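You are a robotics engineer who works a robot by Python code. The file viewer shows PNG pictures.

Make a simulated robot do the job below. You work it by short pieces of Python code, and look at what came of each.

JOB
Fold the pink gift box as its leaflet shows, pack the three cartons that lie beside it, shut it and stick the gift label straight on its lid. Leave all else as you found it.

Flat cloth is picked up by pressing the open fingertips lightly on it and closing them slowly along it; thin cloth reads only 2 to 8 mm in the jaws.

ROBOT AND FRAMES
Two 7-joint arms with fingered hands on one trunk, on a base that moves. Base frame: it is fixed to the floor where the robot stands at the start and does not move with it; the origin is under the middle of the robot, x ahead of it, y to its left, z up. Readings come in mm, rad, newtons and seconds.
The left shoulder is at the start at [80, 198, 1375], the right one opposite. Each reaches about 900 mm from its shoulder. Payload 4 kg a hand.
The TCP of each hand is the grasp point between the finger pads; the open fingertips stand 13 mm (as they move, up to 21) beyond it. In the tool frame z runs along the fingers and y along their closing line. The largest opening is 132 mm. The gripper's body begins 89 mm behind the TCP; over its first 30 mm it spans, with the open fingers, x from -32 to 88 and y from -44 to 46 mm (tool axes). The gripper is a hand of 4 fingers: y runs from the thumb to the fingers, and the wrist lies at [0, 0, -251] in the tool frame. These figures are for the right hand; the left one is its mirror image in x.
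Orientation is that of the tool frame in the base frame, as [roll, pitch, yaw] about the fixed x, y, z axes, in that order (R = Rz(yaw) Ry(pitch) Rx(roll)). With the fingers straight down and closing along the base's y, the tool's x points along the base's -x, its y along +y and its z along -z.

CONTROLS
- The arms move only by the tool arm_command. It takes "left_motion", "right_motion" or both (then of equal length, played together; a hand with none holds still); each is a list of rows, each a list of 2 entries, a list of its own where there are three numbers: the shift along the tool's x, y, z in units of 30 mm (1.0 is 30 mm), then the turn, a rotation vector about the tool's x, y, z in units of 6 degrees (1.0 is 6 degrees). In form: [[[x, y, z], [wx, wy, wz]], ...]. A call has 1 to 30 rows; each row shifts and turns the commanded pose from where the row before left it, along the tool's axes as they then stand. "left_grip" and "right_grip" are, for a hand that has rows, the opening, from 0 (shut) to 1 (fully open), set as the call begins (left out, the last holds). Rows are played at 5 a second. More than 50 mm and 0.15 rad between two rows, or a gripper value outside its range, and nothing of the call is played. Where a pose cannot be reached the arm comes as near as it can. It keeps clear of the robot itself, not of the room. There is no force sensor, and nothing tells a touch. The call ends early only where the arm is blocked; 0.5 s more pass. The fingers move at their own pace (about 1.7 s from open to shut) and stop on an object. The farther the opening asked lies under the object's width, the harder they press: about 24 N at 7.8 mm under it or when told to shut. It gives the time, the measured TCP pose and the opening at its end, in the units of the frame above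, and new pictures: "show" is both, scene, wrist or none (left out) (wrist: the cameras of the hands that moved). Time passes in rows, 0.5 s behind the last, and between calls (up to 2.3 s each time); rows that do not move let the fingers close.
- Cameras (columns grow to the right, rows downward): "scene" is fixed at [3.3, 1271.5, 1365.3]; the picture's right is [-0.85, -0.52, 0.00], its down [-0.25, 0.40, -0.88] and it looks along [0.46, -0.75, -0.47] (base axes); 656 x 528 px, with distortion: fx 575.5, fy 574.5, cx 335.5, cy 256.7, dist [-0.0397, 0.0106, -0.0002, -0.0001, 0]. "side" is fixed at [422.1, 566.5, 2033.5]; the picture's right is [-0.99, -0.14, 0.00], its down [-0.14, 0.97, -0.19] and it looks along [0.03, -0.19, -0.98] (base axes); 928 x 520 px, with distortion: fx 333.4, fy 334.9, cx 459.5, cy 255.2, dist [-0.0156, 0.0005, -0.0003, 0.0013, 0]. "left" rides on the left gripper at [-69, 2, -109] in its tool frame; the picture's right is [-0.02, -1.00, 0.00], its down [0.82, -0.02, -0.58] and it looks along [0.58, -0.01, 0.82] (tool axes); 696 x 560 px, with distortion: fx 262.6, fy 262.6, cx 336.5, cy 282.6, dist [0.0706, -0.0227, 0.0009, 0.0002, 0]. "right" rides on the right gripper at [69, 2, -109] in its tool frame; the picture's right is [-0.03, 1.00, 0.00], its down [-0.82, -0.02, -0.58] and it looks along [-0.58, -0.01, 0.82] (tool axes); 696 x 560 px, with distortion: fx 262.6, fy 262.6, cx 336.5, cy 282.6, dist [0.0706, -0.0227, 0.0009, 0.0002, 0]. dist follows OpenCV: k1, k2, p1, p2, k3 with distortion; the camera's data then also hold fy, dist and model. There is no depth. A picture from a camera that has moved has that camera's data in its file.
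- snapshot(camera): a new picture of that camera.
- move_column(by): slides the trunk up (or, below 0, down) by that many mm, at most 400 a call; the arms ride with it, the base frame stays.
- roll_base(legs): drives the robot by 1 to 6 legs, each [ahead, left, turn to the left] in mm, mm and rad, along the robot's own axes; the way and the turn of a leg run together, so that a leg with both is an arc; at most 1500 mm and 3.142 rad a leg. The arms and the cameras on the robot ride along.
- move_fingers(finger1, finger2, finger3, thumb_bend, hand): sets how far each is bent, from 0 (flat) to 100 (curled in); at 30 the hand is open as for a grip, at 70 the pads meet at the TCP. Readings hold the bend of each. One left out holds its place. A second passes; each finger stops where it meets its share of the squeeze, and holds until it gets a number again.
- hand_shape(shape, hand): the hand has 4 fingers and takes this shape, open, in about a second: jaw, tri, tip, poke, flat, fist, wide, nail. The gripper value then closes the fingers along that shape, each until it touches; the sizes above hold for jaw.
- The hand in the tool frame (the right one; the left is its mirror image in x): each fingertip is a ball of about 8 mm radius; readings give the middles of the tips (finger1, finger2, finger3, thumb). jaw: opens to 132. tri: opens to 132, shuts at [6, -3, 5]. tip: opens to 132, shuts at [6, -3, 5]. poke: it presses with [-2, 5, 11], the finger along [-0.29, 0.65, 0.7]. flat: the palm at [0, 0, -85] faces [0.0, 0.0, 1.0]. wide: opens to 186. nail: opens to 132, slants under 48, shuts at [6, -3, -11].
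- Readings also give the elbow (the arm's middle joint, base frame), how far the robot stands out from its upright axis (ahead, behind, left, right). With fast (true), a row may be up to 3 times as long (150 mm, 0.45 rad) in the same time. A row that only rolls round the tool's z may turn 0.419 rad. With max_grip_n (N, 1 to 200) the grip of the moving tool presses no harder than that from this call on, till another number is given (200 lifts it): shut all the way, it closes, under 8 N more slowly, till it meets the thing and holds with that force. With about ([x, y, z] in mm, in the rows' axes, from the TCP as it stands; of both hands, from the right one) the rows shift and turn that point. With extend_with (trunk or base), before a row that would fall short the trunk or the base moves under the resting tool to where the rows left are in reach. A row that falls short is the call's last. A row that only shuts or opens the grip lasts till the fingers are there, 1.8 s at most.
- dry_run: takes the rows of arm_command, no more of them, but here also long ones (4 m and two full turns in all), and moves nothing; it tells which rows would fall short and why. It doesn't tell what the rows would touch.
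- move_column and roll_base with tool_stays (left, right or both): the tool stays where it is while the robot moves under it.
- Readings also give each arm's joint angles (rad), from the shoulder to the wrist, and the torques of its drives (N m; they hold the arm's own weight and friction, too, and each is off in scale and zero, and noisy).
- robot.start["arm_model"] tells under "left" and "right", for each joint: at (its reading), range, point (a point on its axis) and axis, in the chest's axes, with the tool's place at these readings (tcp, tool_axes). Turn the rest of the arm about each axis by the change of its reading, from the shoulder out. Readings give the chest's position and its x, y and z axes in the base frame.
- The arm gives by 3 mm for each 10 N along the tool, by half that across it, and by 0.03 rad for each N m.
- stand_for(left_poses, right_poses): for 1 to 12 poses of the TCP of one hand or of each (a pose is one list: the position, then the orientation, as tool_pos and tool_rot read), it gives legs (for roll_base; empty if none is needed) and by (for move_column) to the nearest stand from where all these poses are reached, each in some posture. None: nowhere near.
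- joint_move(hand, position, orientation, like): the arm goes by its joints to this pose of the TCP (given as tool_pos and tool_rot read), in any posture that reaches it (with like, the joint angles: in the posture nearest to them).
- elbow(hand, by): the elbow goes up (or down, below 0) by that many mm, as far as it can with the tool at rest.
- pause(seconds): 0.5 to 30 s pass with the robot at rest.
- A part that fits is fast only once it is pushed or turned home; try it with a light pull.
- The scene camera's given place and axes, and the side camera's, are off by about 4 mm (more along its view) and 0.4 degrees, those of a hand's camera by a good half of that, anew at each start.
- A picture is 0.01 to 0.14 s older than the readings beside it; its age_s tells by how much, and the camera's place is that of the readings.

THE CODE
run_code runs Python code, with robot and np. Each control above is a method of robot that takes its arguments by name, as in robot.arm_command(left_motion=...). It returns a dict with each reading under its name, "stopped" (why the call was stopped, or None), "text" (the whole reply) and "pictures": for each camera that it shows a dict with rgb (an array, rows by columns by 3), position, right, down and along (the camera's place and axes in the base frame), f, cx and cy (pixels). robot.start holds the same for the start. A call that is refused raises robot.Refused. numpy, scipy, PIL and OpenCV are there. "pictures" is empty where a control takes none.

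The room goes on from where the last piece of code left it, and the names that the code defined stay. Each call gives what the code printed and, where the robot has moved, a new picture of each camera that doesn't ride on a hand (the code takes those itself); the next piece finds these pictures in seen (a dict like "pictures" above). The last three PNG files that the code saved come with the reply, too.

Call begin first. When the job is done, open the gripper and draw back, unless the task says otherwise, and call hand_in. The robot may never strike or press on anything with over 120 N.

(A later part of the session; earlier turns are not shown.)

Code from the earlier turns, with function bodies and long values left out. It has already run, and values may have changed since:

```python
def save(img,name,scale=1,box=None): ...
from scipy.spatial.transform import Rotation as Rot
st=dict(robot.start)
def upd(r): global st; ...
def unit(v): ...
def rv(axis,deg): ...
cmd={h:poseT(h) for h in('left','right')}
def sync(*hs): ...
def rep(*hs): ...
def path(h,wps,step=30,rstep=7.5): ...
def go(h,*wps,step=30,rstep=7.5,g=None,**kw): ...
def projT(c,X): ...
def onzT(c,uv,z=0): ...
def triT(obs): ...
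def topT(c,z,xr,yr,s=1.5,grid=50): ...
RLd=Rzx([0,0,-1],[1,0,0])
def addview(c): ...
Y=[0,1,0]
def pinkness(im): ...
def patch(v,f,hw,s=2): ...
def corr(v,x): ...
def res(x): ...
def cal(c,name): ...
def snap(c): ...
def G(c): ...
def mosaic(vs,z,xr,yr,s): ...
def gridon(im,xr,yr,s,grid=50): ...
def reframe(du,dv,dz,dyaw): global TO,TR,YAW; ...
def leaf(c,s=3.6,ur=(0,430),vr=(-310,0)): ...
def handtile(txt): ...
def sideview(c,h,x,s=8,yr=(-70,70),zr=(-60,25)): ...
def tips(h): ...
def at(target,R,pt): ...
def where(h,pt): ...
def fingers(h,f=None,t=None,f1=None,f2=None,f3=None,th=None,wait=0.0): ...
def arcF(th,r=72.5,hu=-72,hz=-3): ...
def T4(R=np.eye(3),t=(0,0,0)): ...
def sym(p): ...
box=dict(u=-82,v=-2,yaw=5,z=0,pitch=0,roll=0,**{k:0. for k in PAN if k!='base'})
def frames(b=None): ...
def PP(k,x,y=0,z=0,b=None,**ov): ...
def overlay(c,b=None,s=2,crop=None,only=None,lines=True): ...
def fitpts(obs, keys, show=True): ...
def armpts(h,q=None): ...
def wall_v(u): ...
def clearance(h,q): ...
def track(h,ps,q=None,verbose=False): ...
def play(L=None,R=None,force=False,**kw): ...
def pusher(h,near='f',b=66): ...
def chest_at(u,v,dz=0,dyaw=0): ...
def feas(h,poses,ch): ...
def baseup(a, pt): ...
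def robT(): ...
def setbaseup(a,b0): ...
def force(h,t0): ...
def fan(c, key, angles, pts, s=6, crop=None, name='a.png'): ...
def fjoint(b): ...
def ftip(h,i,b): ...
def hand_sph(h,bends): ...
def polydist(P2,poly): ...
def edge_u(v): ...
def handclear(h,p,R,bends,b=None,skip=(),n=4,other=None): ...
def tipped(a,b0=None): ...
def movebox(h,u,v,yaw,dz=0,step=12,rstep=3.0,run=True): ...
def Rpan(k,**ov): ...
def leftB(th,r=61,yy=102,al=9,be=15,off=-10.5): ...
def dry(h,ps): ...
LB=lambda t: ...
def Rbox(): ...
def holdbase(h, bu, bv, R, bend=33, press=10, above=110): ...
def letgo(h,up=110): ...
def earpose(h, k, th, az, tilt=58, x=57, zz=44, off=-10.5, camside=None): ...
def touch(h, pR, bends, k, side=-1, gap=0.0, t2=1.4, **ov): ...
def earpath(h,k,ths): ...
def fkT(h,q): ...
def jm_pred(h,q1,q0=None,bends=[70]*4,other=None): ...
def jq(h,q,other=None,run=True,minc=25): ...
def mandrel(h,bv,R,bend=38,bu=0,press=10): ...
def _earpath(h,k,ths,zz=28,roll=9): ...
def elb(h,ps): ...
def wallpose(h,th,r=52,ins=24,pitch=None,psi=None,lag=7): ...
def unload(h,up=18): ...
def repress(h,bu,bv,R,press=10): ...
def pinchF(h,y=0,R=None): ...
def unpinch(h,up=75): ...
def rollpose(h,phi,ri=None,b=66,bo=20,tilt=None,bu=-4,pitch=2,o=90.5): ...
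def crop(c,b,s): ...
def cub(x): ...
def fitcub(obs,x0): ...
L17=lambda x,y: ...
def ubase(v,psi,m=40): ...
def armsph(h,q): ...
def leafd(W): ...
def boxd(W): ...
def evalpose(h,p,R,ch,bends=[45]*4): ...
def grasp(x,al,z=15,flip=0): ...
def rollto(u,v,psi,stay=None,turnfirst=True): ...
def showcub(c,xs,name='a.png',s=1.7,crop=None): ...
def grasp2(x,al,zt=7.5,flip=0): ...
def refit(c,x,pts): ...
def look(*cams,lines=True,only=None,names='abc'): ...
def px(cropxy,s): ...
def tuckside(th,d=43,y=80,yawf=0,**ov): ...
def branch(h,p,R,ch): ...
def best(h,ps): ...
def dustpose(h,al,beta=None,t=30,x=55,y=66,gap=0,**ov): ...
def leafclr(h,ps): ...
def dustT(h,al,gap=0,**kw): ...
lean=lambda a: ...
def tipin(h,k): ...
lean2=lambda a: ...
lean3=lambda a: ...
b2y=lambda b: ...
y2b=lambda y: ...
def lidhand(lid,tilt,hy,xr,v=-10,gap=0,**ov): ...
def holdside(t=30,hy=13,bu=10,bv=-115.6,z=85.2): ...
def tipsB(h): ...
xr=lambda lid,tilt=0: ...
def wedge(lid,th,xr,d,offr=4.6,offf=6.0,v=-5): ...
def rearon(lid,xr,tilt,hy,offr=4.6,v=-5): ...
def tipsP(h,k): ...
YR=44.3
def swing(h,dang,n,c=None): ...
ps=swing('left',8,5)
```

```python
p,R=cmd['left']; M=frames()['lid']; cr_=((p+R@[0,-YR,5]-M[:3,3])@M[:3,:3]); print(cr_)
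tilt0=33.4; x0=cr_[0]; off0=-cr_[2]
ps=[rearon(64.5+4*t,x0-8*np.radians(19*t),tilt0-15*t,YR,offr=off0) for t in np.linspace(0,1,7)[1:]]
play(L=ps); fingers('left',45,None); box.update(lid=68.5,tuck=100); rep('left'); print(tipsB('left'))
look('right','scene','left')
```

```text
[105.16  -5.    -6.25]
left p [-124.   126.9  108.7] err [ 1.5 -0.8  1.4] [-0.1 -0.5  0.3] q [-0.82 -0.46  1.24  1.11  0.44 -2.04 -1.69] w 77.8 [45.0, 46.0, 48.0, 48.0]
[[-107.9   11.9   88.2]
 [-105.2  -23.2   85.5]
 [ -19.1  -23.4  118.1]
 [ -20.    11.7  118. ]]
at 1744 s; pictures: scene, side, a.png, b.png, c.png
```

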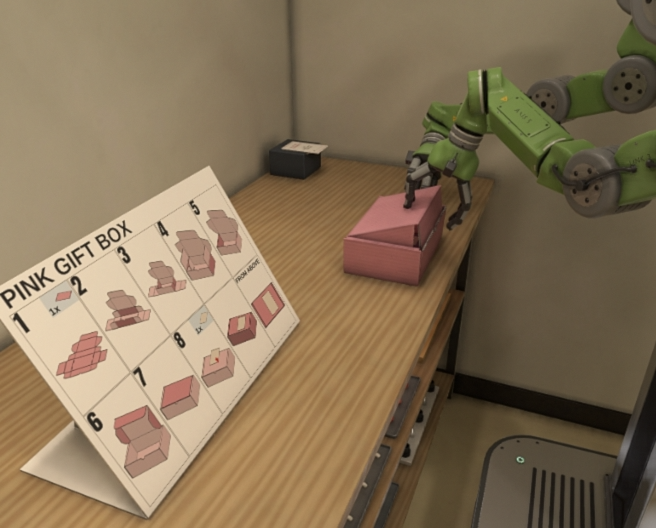

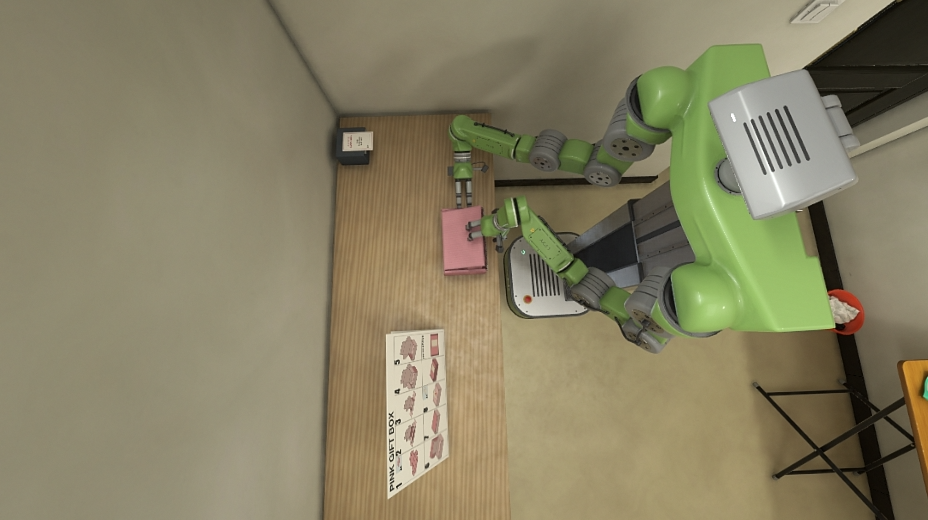

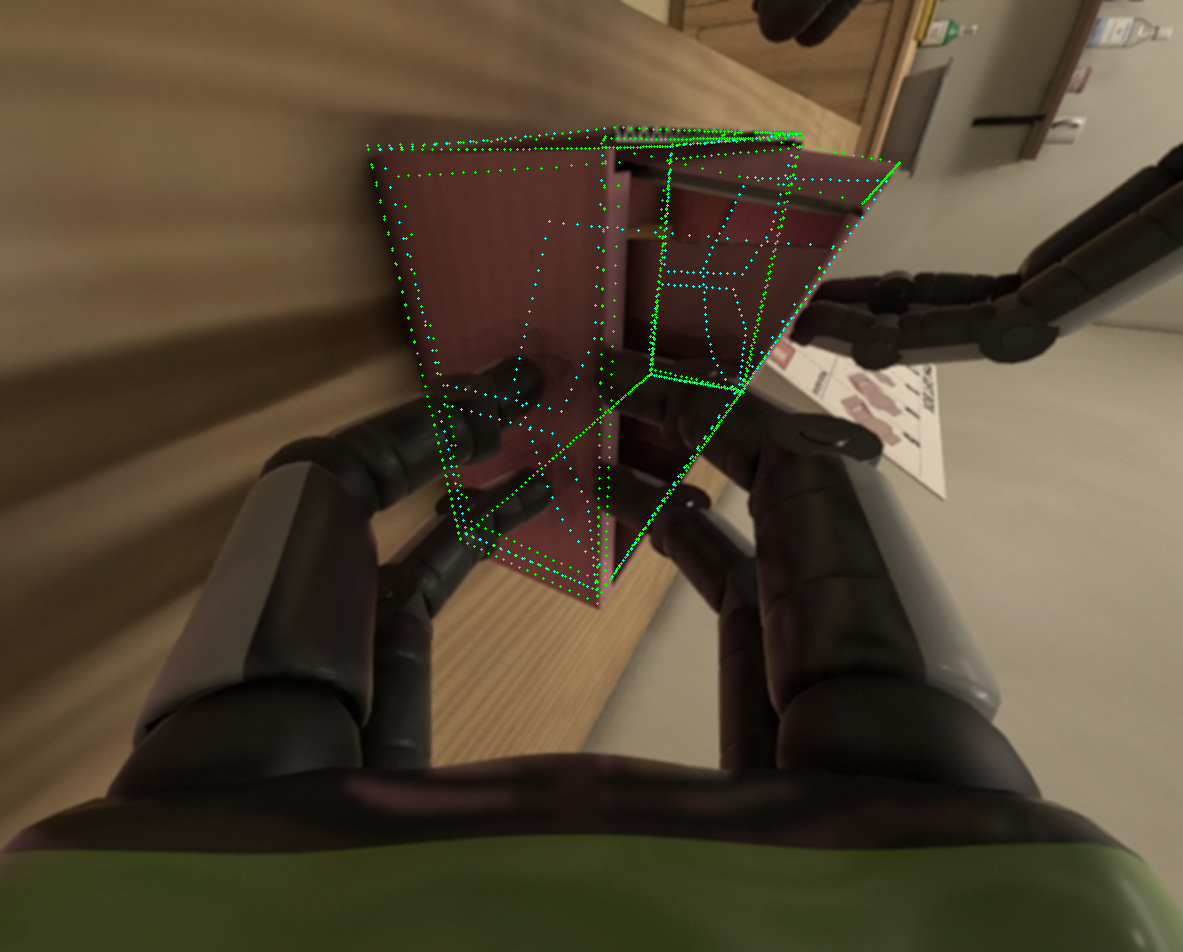

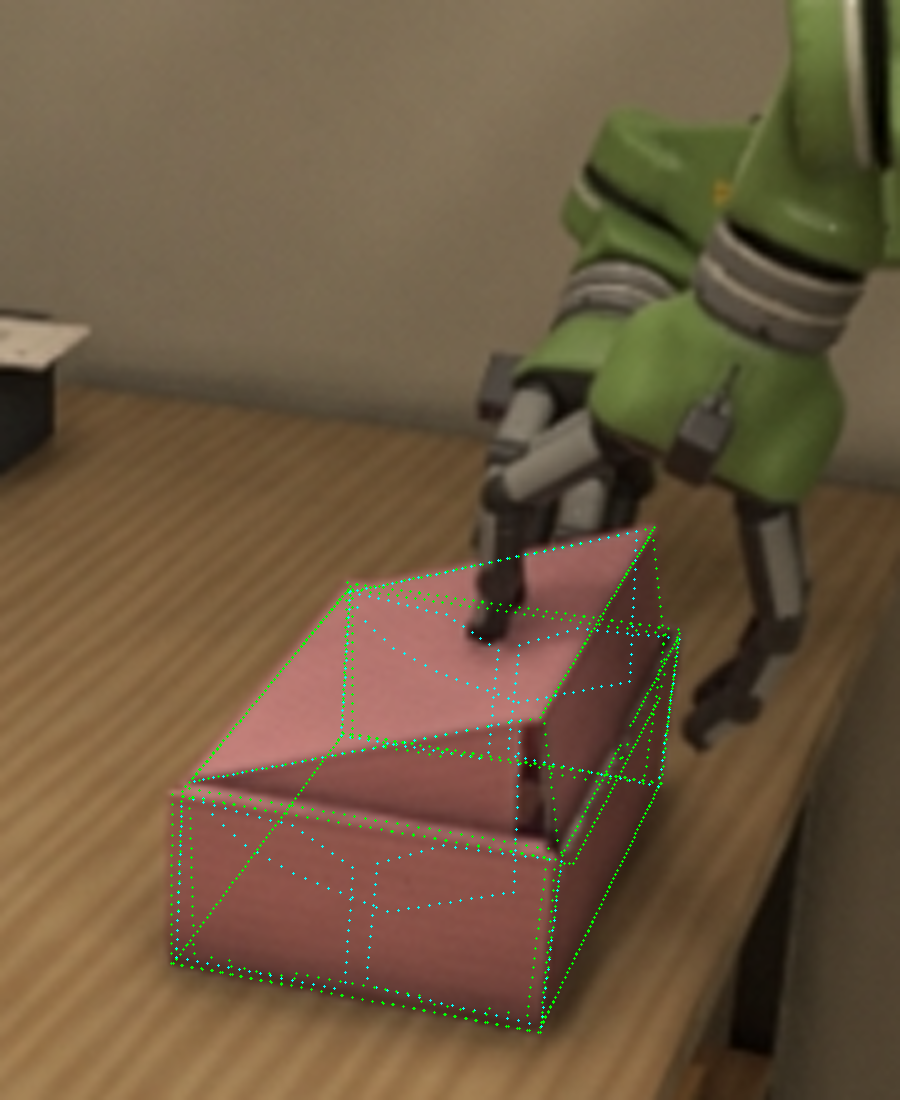

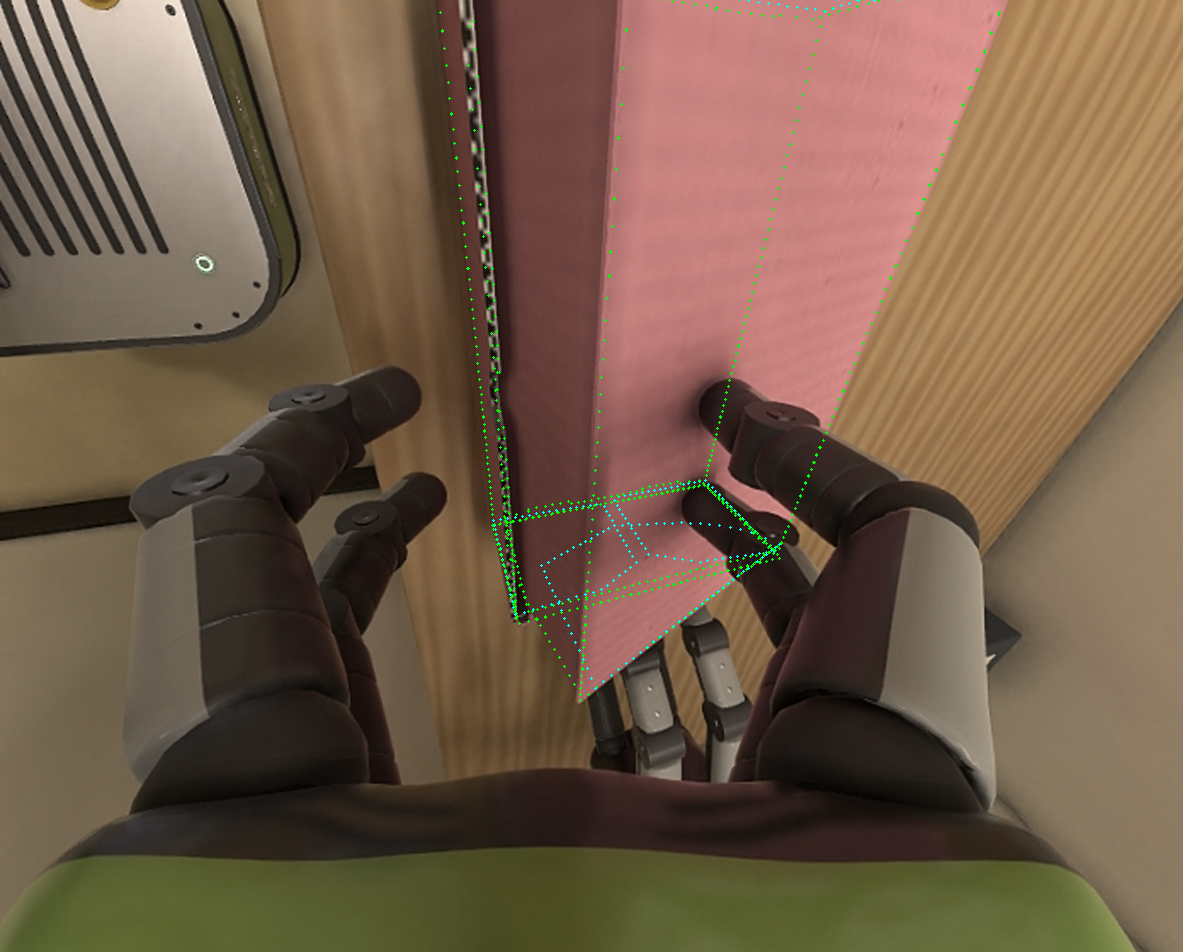

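```python
x1=x0-8*np.radians(19)
ps=[rearon(a,x1-8*np.radians(a-68.5),18.4,YR,offr=off0) for a in np.linspace(68.5,88,11)[1:]]
play(L=ps); upd(robot.pause(seconds=0.5)); box.update(lid=87.5,tuck=89); rep(); print(tipsB('left'))
look('right','scene','left')
```

```text
left p [-130.4  126.    72.9] err [ 0.9 -1.8 -0.6] [-0.1 -0.4  0.3] q [-0.83 -0.46  1.16  1.11  0.39 -1.93 -1.72] w 78.1 [45.0, 46.0, 48.0, 48.0]
right p [-68.6   1.6  72.8] err [ 0.8 -1.4  7.8] [ 0.9 -0.2 -0.1] q [ 0.51 -0.05  1.04  0.38  1.81 -2.39 -1.12] w 11.2 [66.0, 66.0, 66.0, 66.0]
[[-114.3   11.    52.5]
 [-112.6  -24.3   50.1]
 [ -27.   -24.9   83.1]
 [ -27.3   12.8   82.2]]
at 1747 s; pictures: scene, side, a.png, b.png, c.png
```

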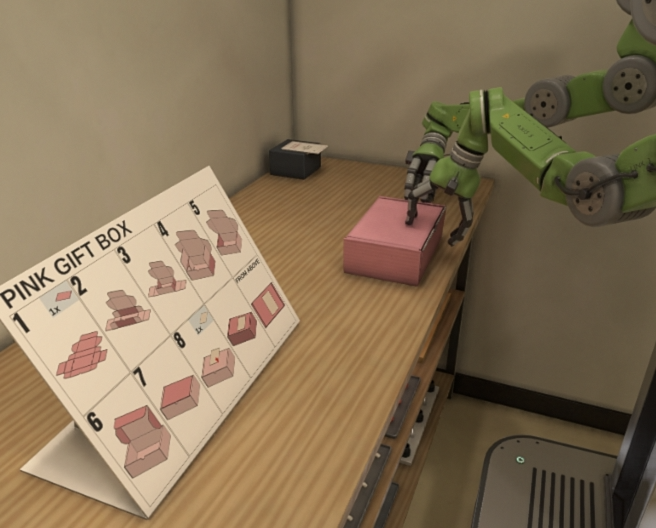

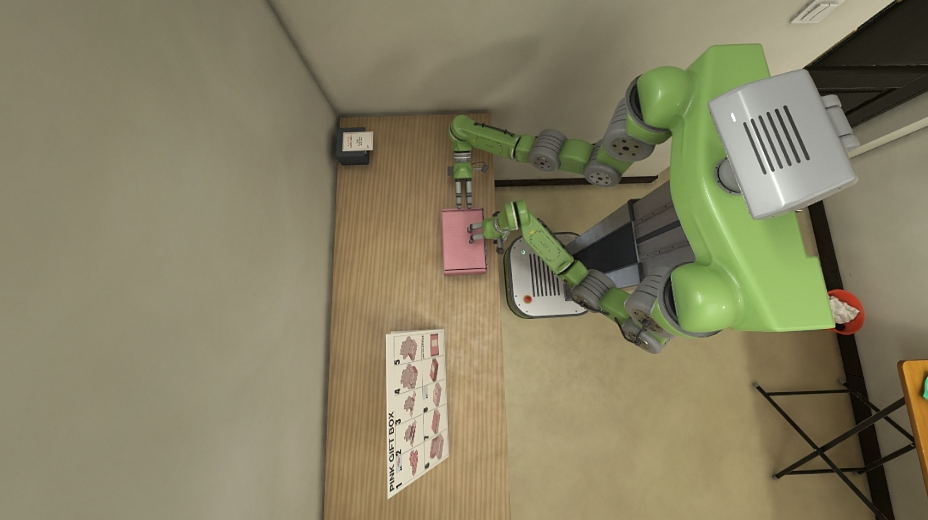

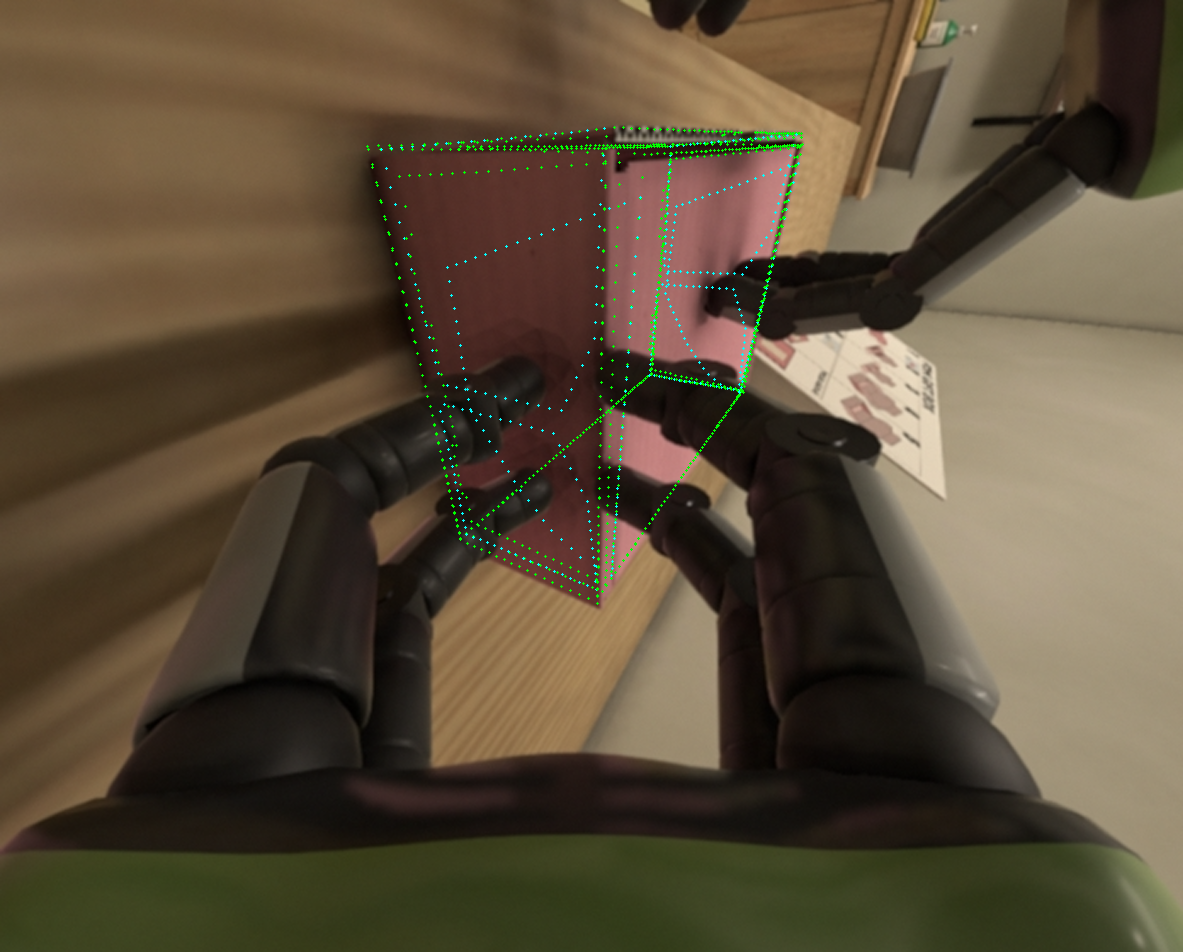

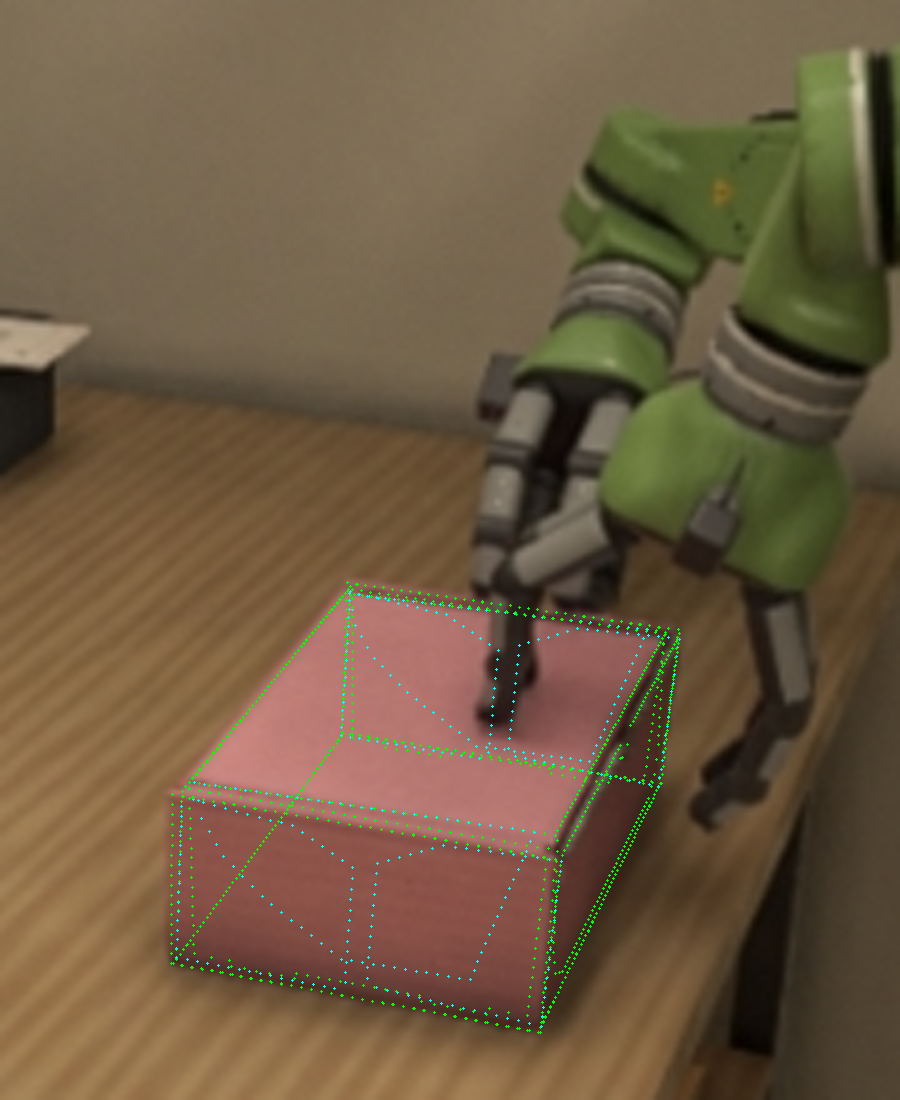

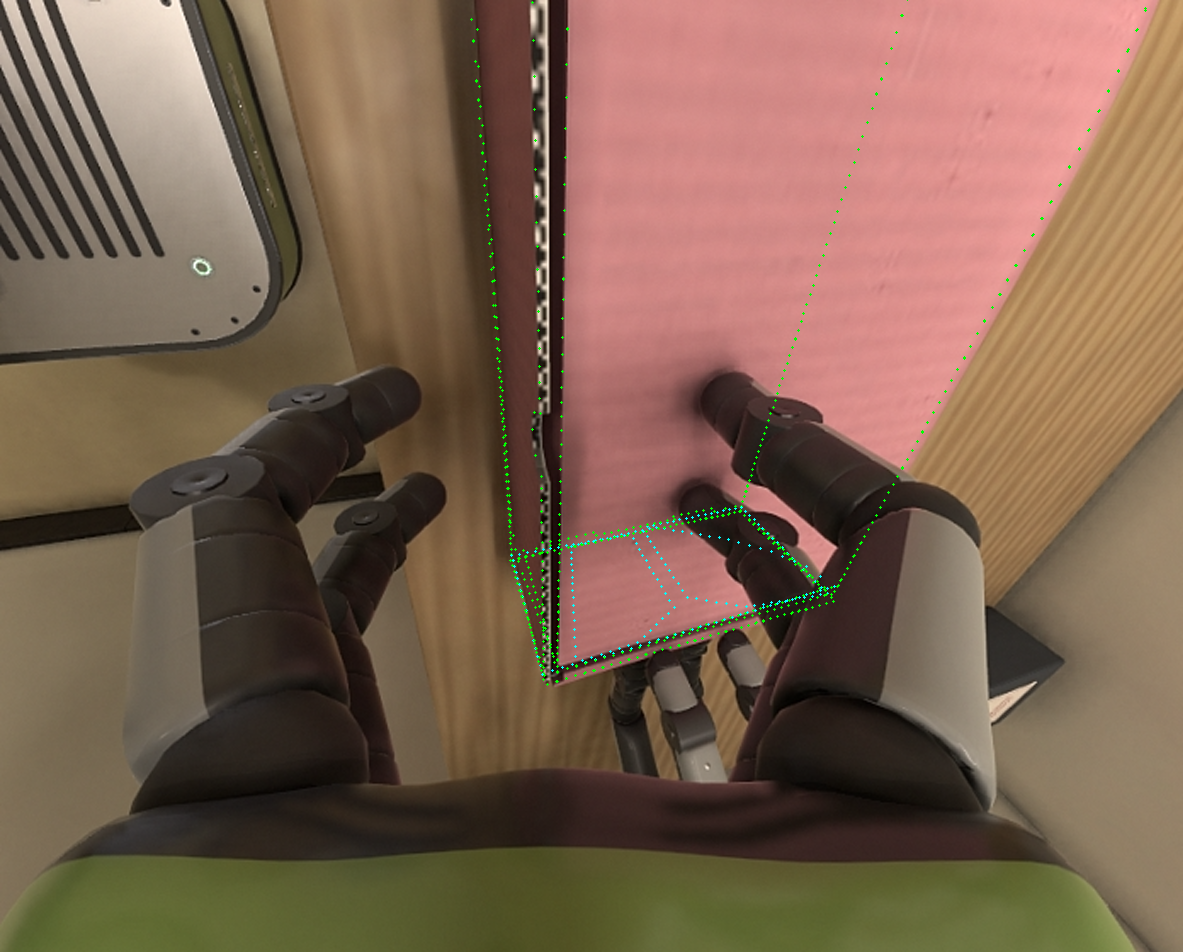

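```python
ps=[rearon(a,x1-8*np.radians(a-68.5),18.4,YR,offr=off0) for a in (89,90,90.5)]
play(L=ps); upd(robot.pause(seconds=1)); rep('left'); print(tipsB('left'))
c_pr=snap('right'); s_pr=snap('scene')
upd(robot.pause(seconds=30)); print(tipsB('left'))
p,R=cmd['left']; go('left',(p+[0,0,14],R),step=2); upd(robot.pause(seconds=2)); print(tipsB('left'))
c_re=snap('right'); s_re=snap('scene')
save(np.hstack([crop(c_pr,(320,50,500,380),3),crop(c_re,(320,50,500,380),3)]),'a.png')
save(np.hstack([crop(s_pr,(335,185,455,290),6),crop(s_re,(335,185,455,290),6)]),'b.png')
look('left',lines=False,names='c')
```

```text
left p [-129.6  124.5   72.4] err [ 1.5 -3.2  3.3] [-0.3 -0.7  0.3] q [-0.83 -0.46  1.16  1.11  0.38 -1.92 -1.72] w 77.8 [45.0, 46.0, 48.0, 48.0]
[[-113.5    9.5   51.7]
 [-111.7  -25.9   49.5]
 [ -25.1  -25.8   80.2]
 [ -24.8   10.1   81.7]]
[[-112.    10.9   50.9]
 [-110.3  -24.4   48.6]
 [ -22.7  -24.8   80.8]
 [ -23.3   11.4   80.8]]
[[-113.3   10.1   61. ]
 [-113.6  -26.1   60.8]
 [ -24.4  -25.9   90.7]
 [ -24.3   10.4   89.9]]
at 1783 s; pictures: scene, side, a.png, b.png, c.png
```

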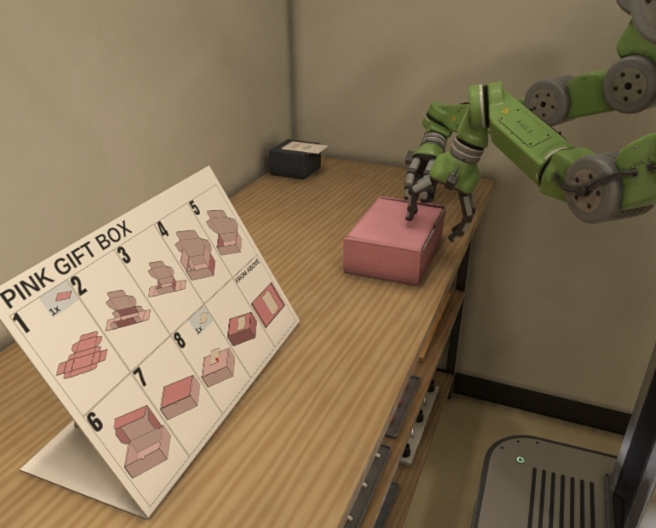

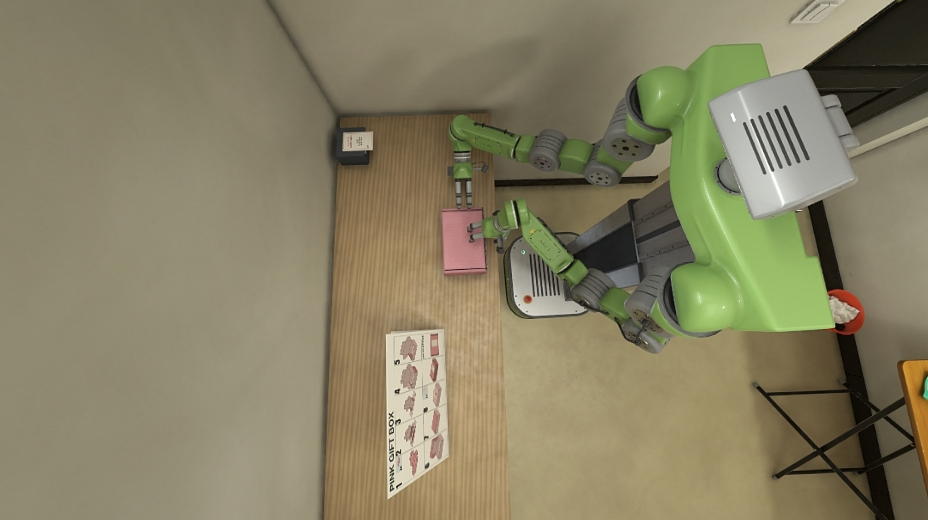

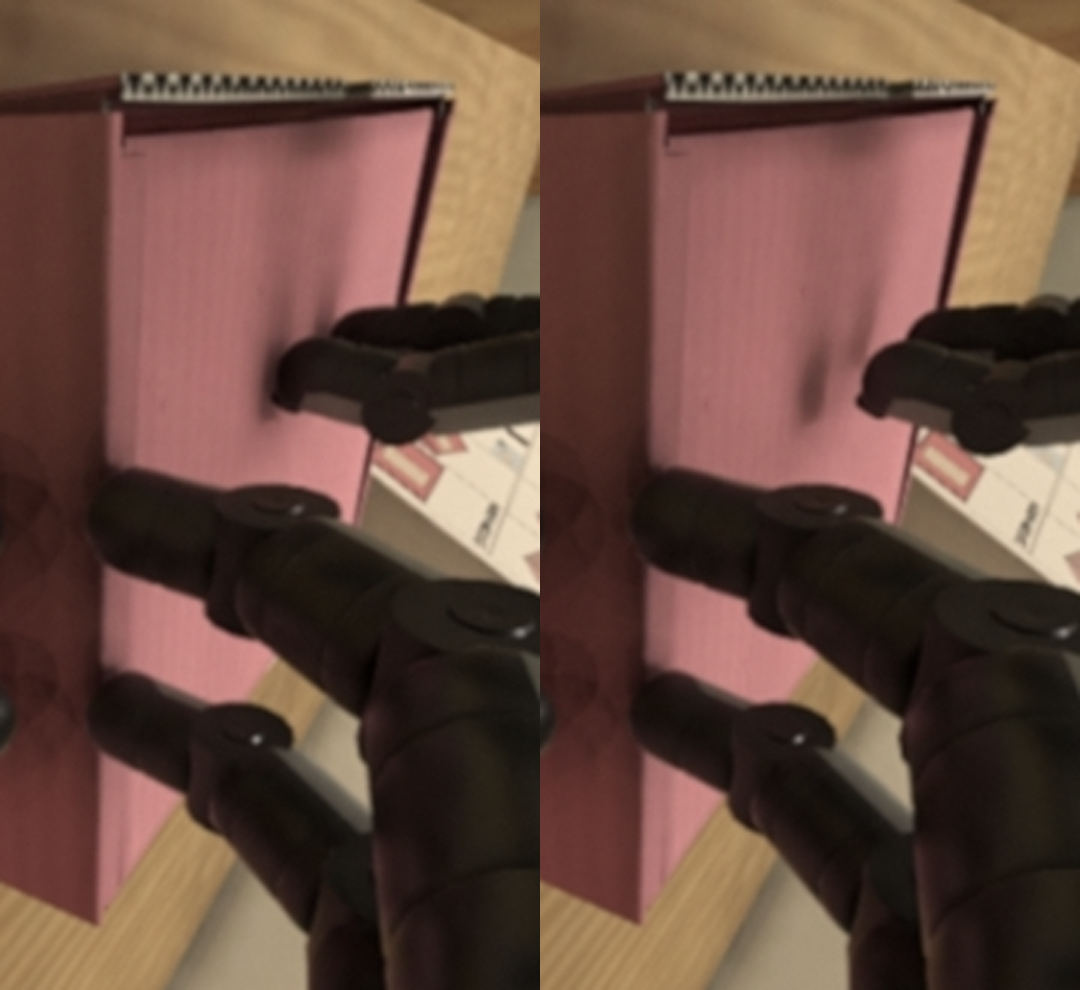

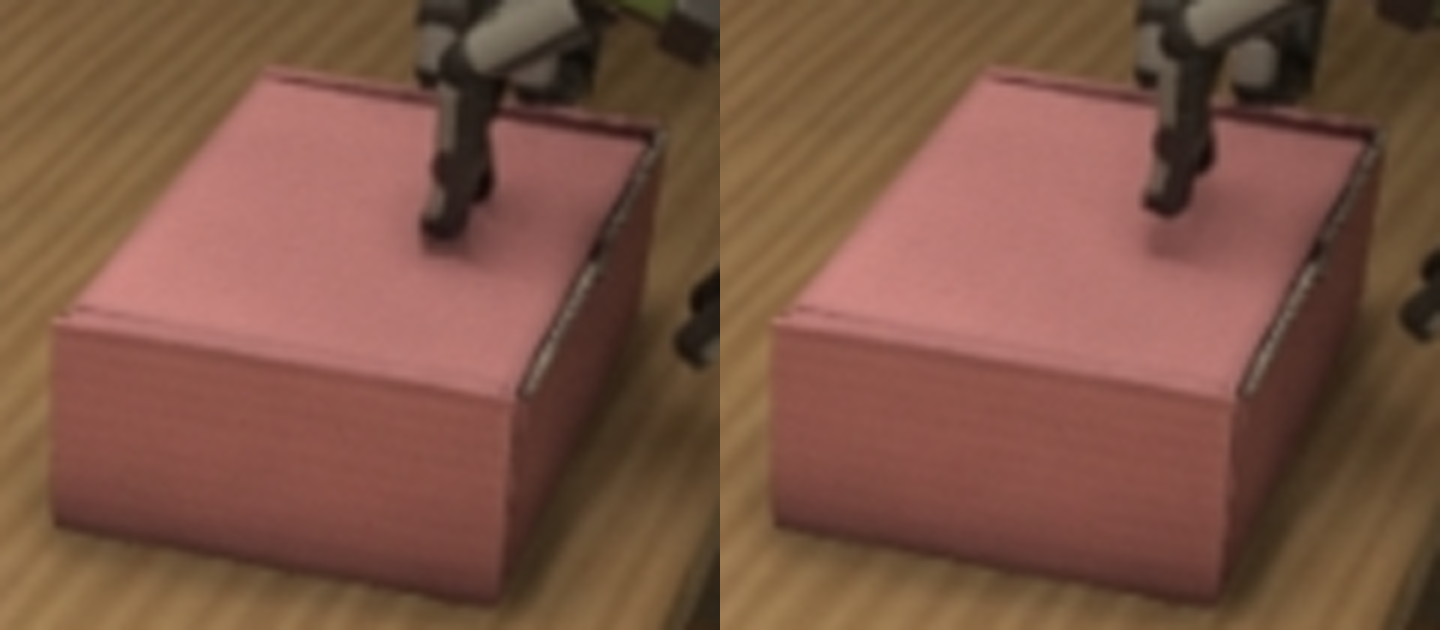

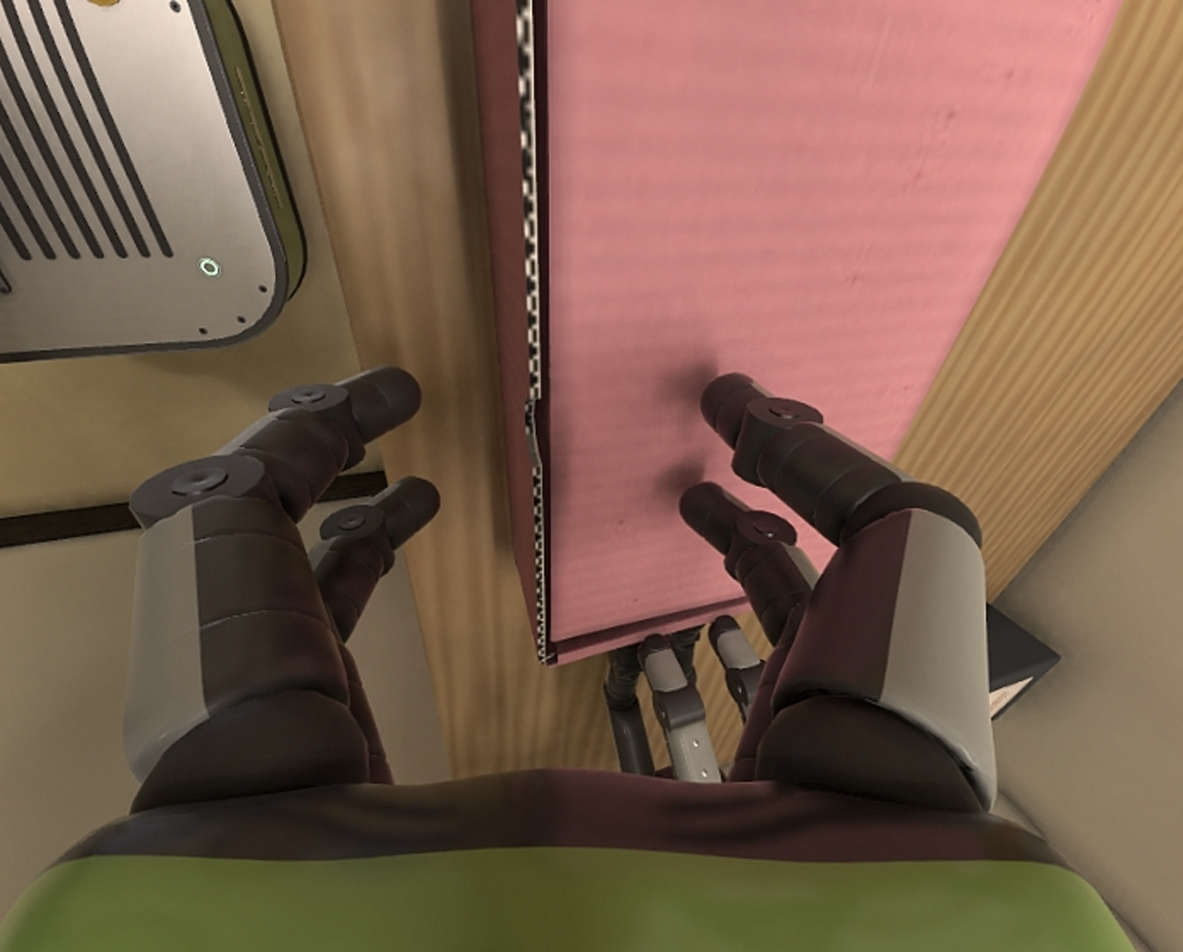

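```python
box.update(lid=90,tuck=87.5)
p,R=cmd['right']; go('right',(p+[0,0,16],R),step=3); go('right',(p+[0,-25,60],R),step=12); sync('right')
p,R=cmd['left']; go('left',(p+[0,0,55],R),step=15)
fingers('left',30,30)
# camera view of the leaflet's lower right panels
def campose(h,cam,target,right):
    m=-1 if h=='left' else 1; ct=np.array([69*m,2,-109.]); al=unit([-0.58*m,-0.01,0.82]); rt=unit([-0.02,m*1.0,0]); rt=unit(rt-al*(rt@al)); Ct=np.column_stack([rt,np.cross(al,rt),al])
    a=unit(np.asarray(target,float)-cam); r=np.asarray(right,float); r=unit(r-a*(r@a)); Cw=np.column_stack([r,np.cross(a,r),a]); R=Cw@Ct.T
    return np.asarray(cam,float)-R@ct,R
tgt=np.array([60,510,60.]); 
pv,Rv=campose('left',np.array([-95,505,215.]),tgt+[15,0,-15],[0,-1,0])
print(pv,Rv.round(2),best('left',[(pv,Rv)]))
Sx,_=hand_sph('left',[30]*4); W=Sx[:,:3]@Rv.T+pv; print((leafd(W)-Sx[:,3]).min(),(W[:,2]-Sx[:,3]).min())
look('side','scene')
```

```text
[  0.77 506.85 128.56] [[-0.17 -0.01  0.99]
 [ 0.03  1.    0.02]
 [-0.99  0.03 -0.17]] [0.65]
65.78540115835352 98.54155095862694
at 1790 s; pictures: scene, side, a.png, b.png
```

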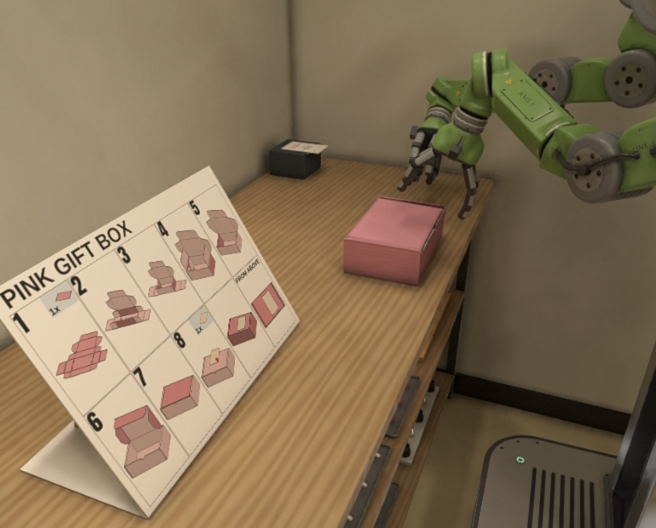

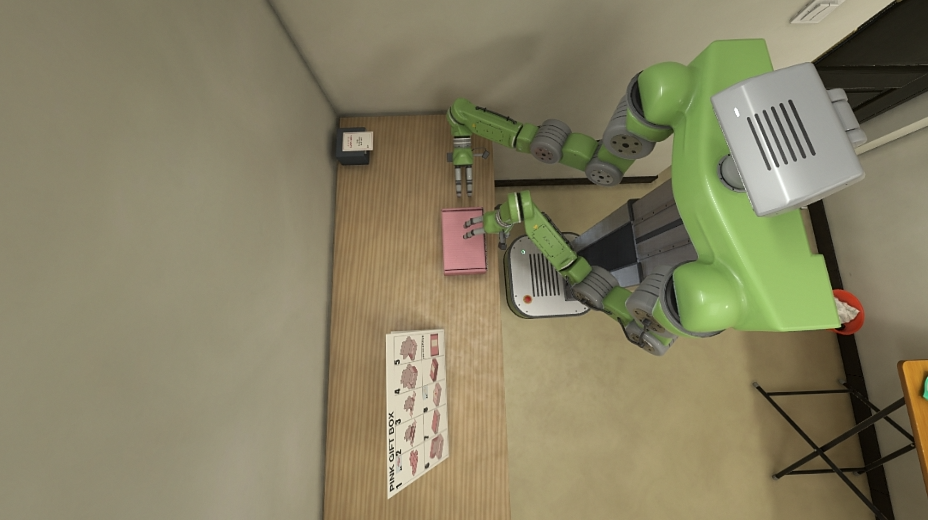

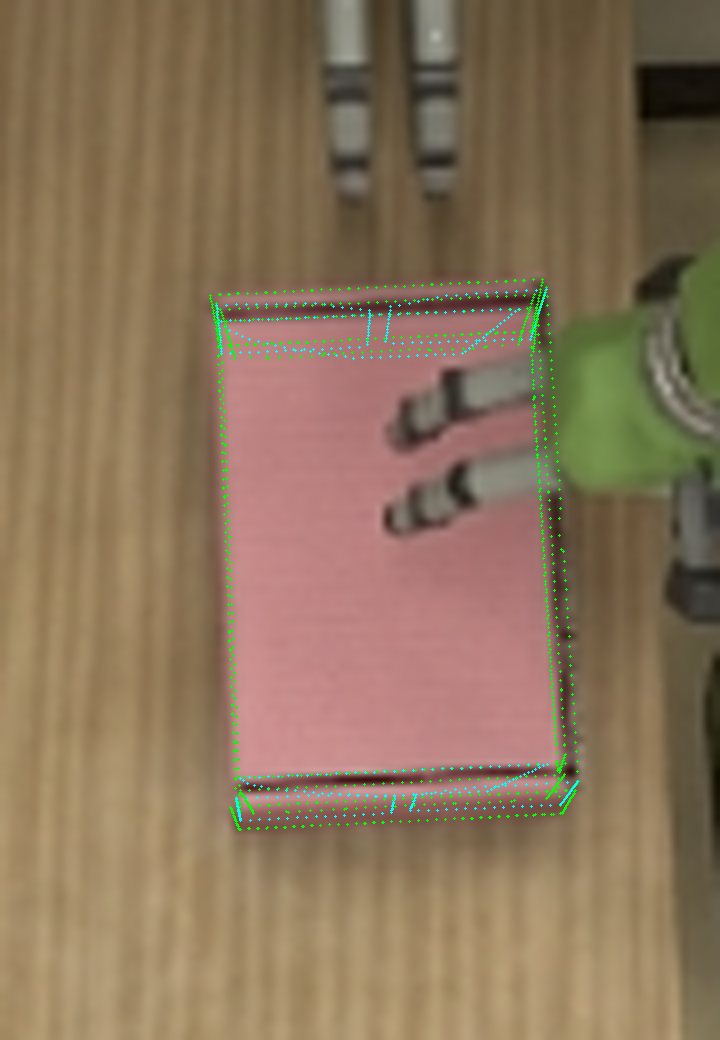

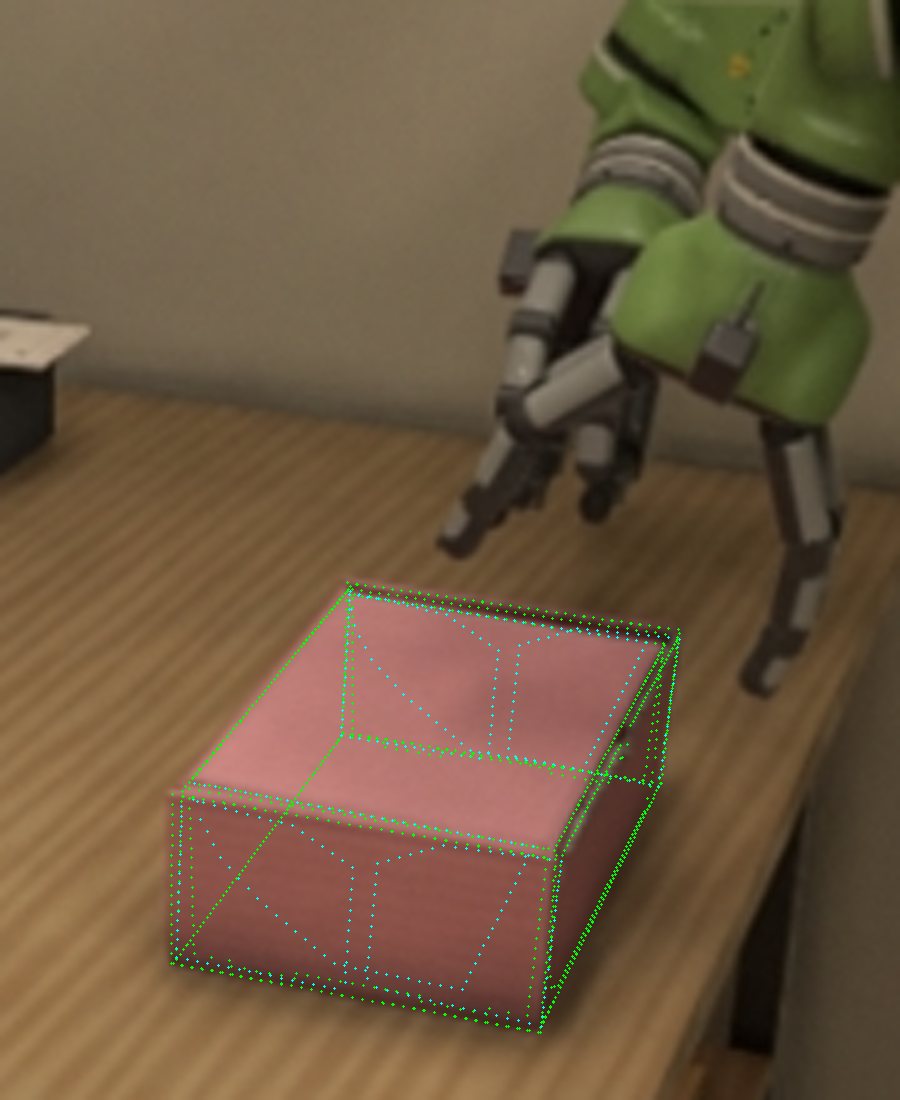

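```python
Rc=cmd['left'][1]; Rmid=Rot.from_matrix(np.array([Rc,Rv])).mean().as_matrix()
ps=path('left',[([-90,200,170],Rc),([-10,330,170],Rmid),(pv+[10,-60,20],Rv),(pv+[10,0,0],Rv)],28,7.5)
print(len(ps),elb('left',ps),best('left',ps),track('left',ps)[0]); print(min(handclear('left',p,R,[30]*4,n=1)[0] for p,R in ps),leafclr('left',ps)[-4:])
dry('left',ps[:30])
```

```text
23 [np.float64(-0.58), np.float64(-0.62), np.float64(-0.66), np.float64(-0.7), np.float64(-0.71), np.float64(-0.72), np.float64(-0.72), np.float64(-0.72), np.float64(-0.72), np.float64(-0.71), np.float64(-0.68), np.float64(-0.64), np.float64(-1.09), np.float64(-1.06), np.float64(-1.13), np.float64(-1.07), np.float64(-1.11), np.float64(-1.14), np.float64(-1.14), np.float64(-1.13), np.float64(-1.08), np.float64(-1.02), np.float64(-0.96)] [0.56, 0.55, 0.46, 0.43, 0.47, 0.53, 0.6, 0.68, 0.52, 0.35, 0.2, 0.08, -0.01, -0.01, 0.13, 0.33, 0.53, 0.5, 0.65, 0.51, 0.58, 0.65, 0.7] {'side': 504, 'back': 538, 'table': 111, 'leaf': 207}
(45, 'sL', 'tip1') [(213, 178), (210, 193), (206, 209), (203, 225)]
left hand would fall short: row 15, 16, 17, 23 (row 15: joint 2, 3, 7 at its end (1 is at the shoulder); short by 17.0 mm and 0.122 rad; another posture of the arm reaches the last pose; with extend_with the robot looks for a place from which the rows are in reach)
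at 1790 s; pictures: scene, side
```

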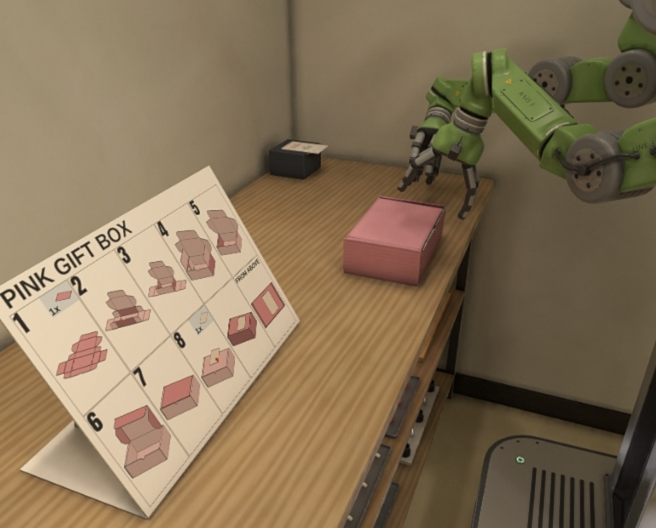

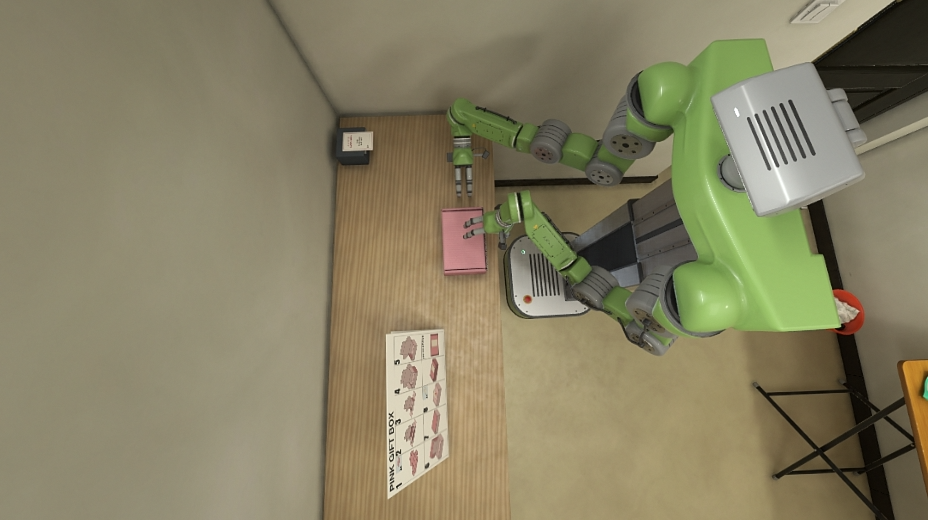

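```python
Rv=rv(Y,-8)@RLd
ps=path('left',[([-70,200,160],Rc),([-30,350,150],Rv),([-5,515,115],Rv)],28,7.5)
print(len(ps),min(elb('left',ps)),best('left',ps),track('left',ps)[0]); print(min(handclear('left',p,R,[30]*4,n=1)[0] for p,R in ps),leafclr('left',ps)[-2:])
Sx,_=hand_sph('left',[30]*4); W=Sx[:,:3]@Rv.T+ps[-1][0]; print((leafd(W)-Sx[:,3]).min())
if dry('left',ps):
    play(L=ps); cL=snap('left'); save(crop(cL,(0,0,696,560),1.7),'a.png'); save(crop(cL,(170,170,520,450),3.6),'b.png')
```

```text
24 -0.58 [0.56, 0.58, 0.56, 0.52, 0.52, 0.52, 0.52, 0.52, 0.53, 0.5, 0.48, 0.46, 0.44, 0.42, 0.4, 0.38, 0.36, 0.37, 0.42, 0.48, 0.54, 0.56, 0.55, 0.55] {'side': 504, 'back': 425, 'table': 223, 'leaf': 256}
(45, 'F', 'tip1') [(156, 252), (150, 254)]
59.174250719151374
every row is in reach
at 1796 s; pictures: scene, side, a.png, b.png
```

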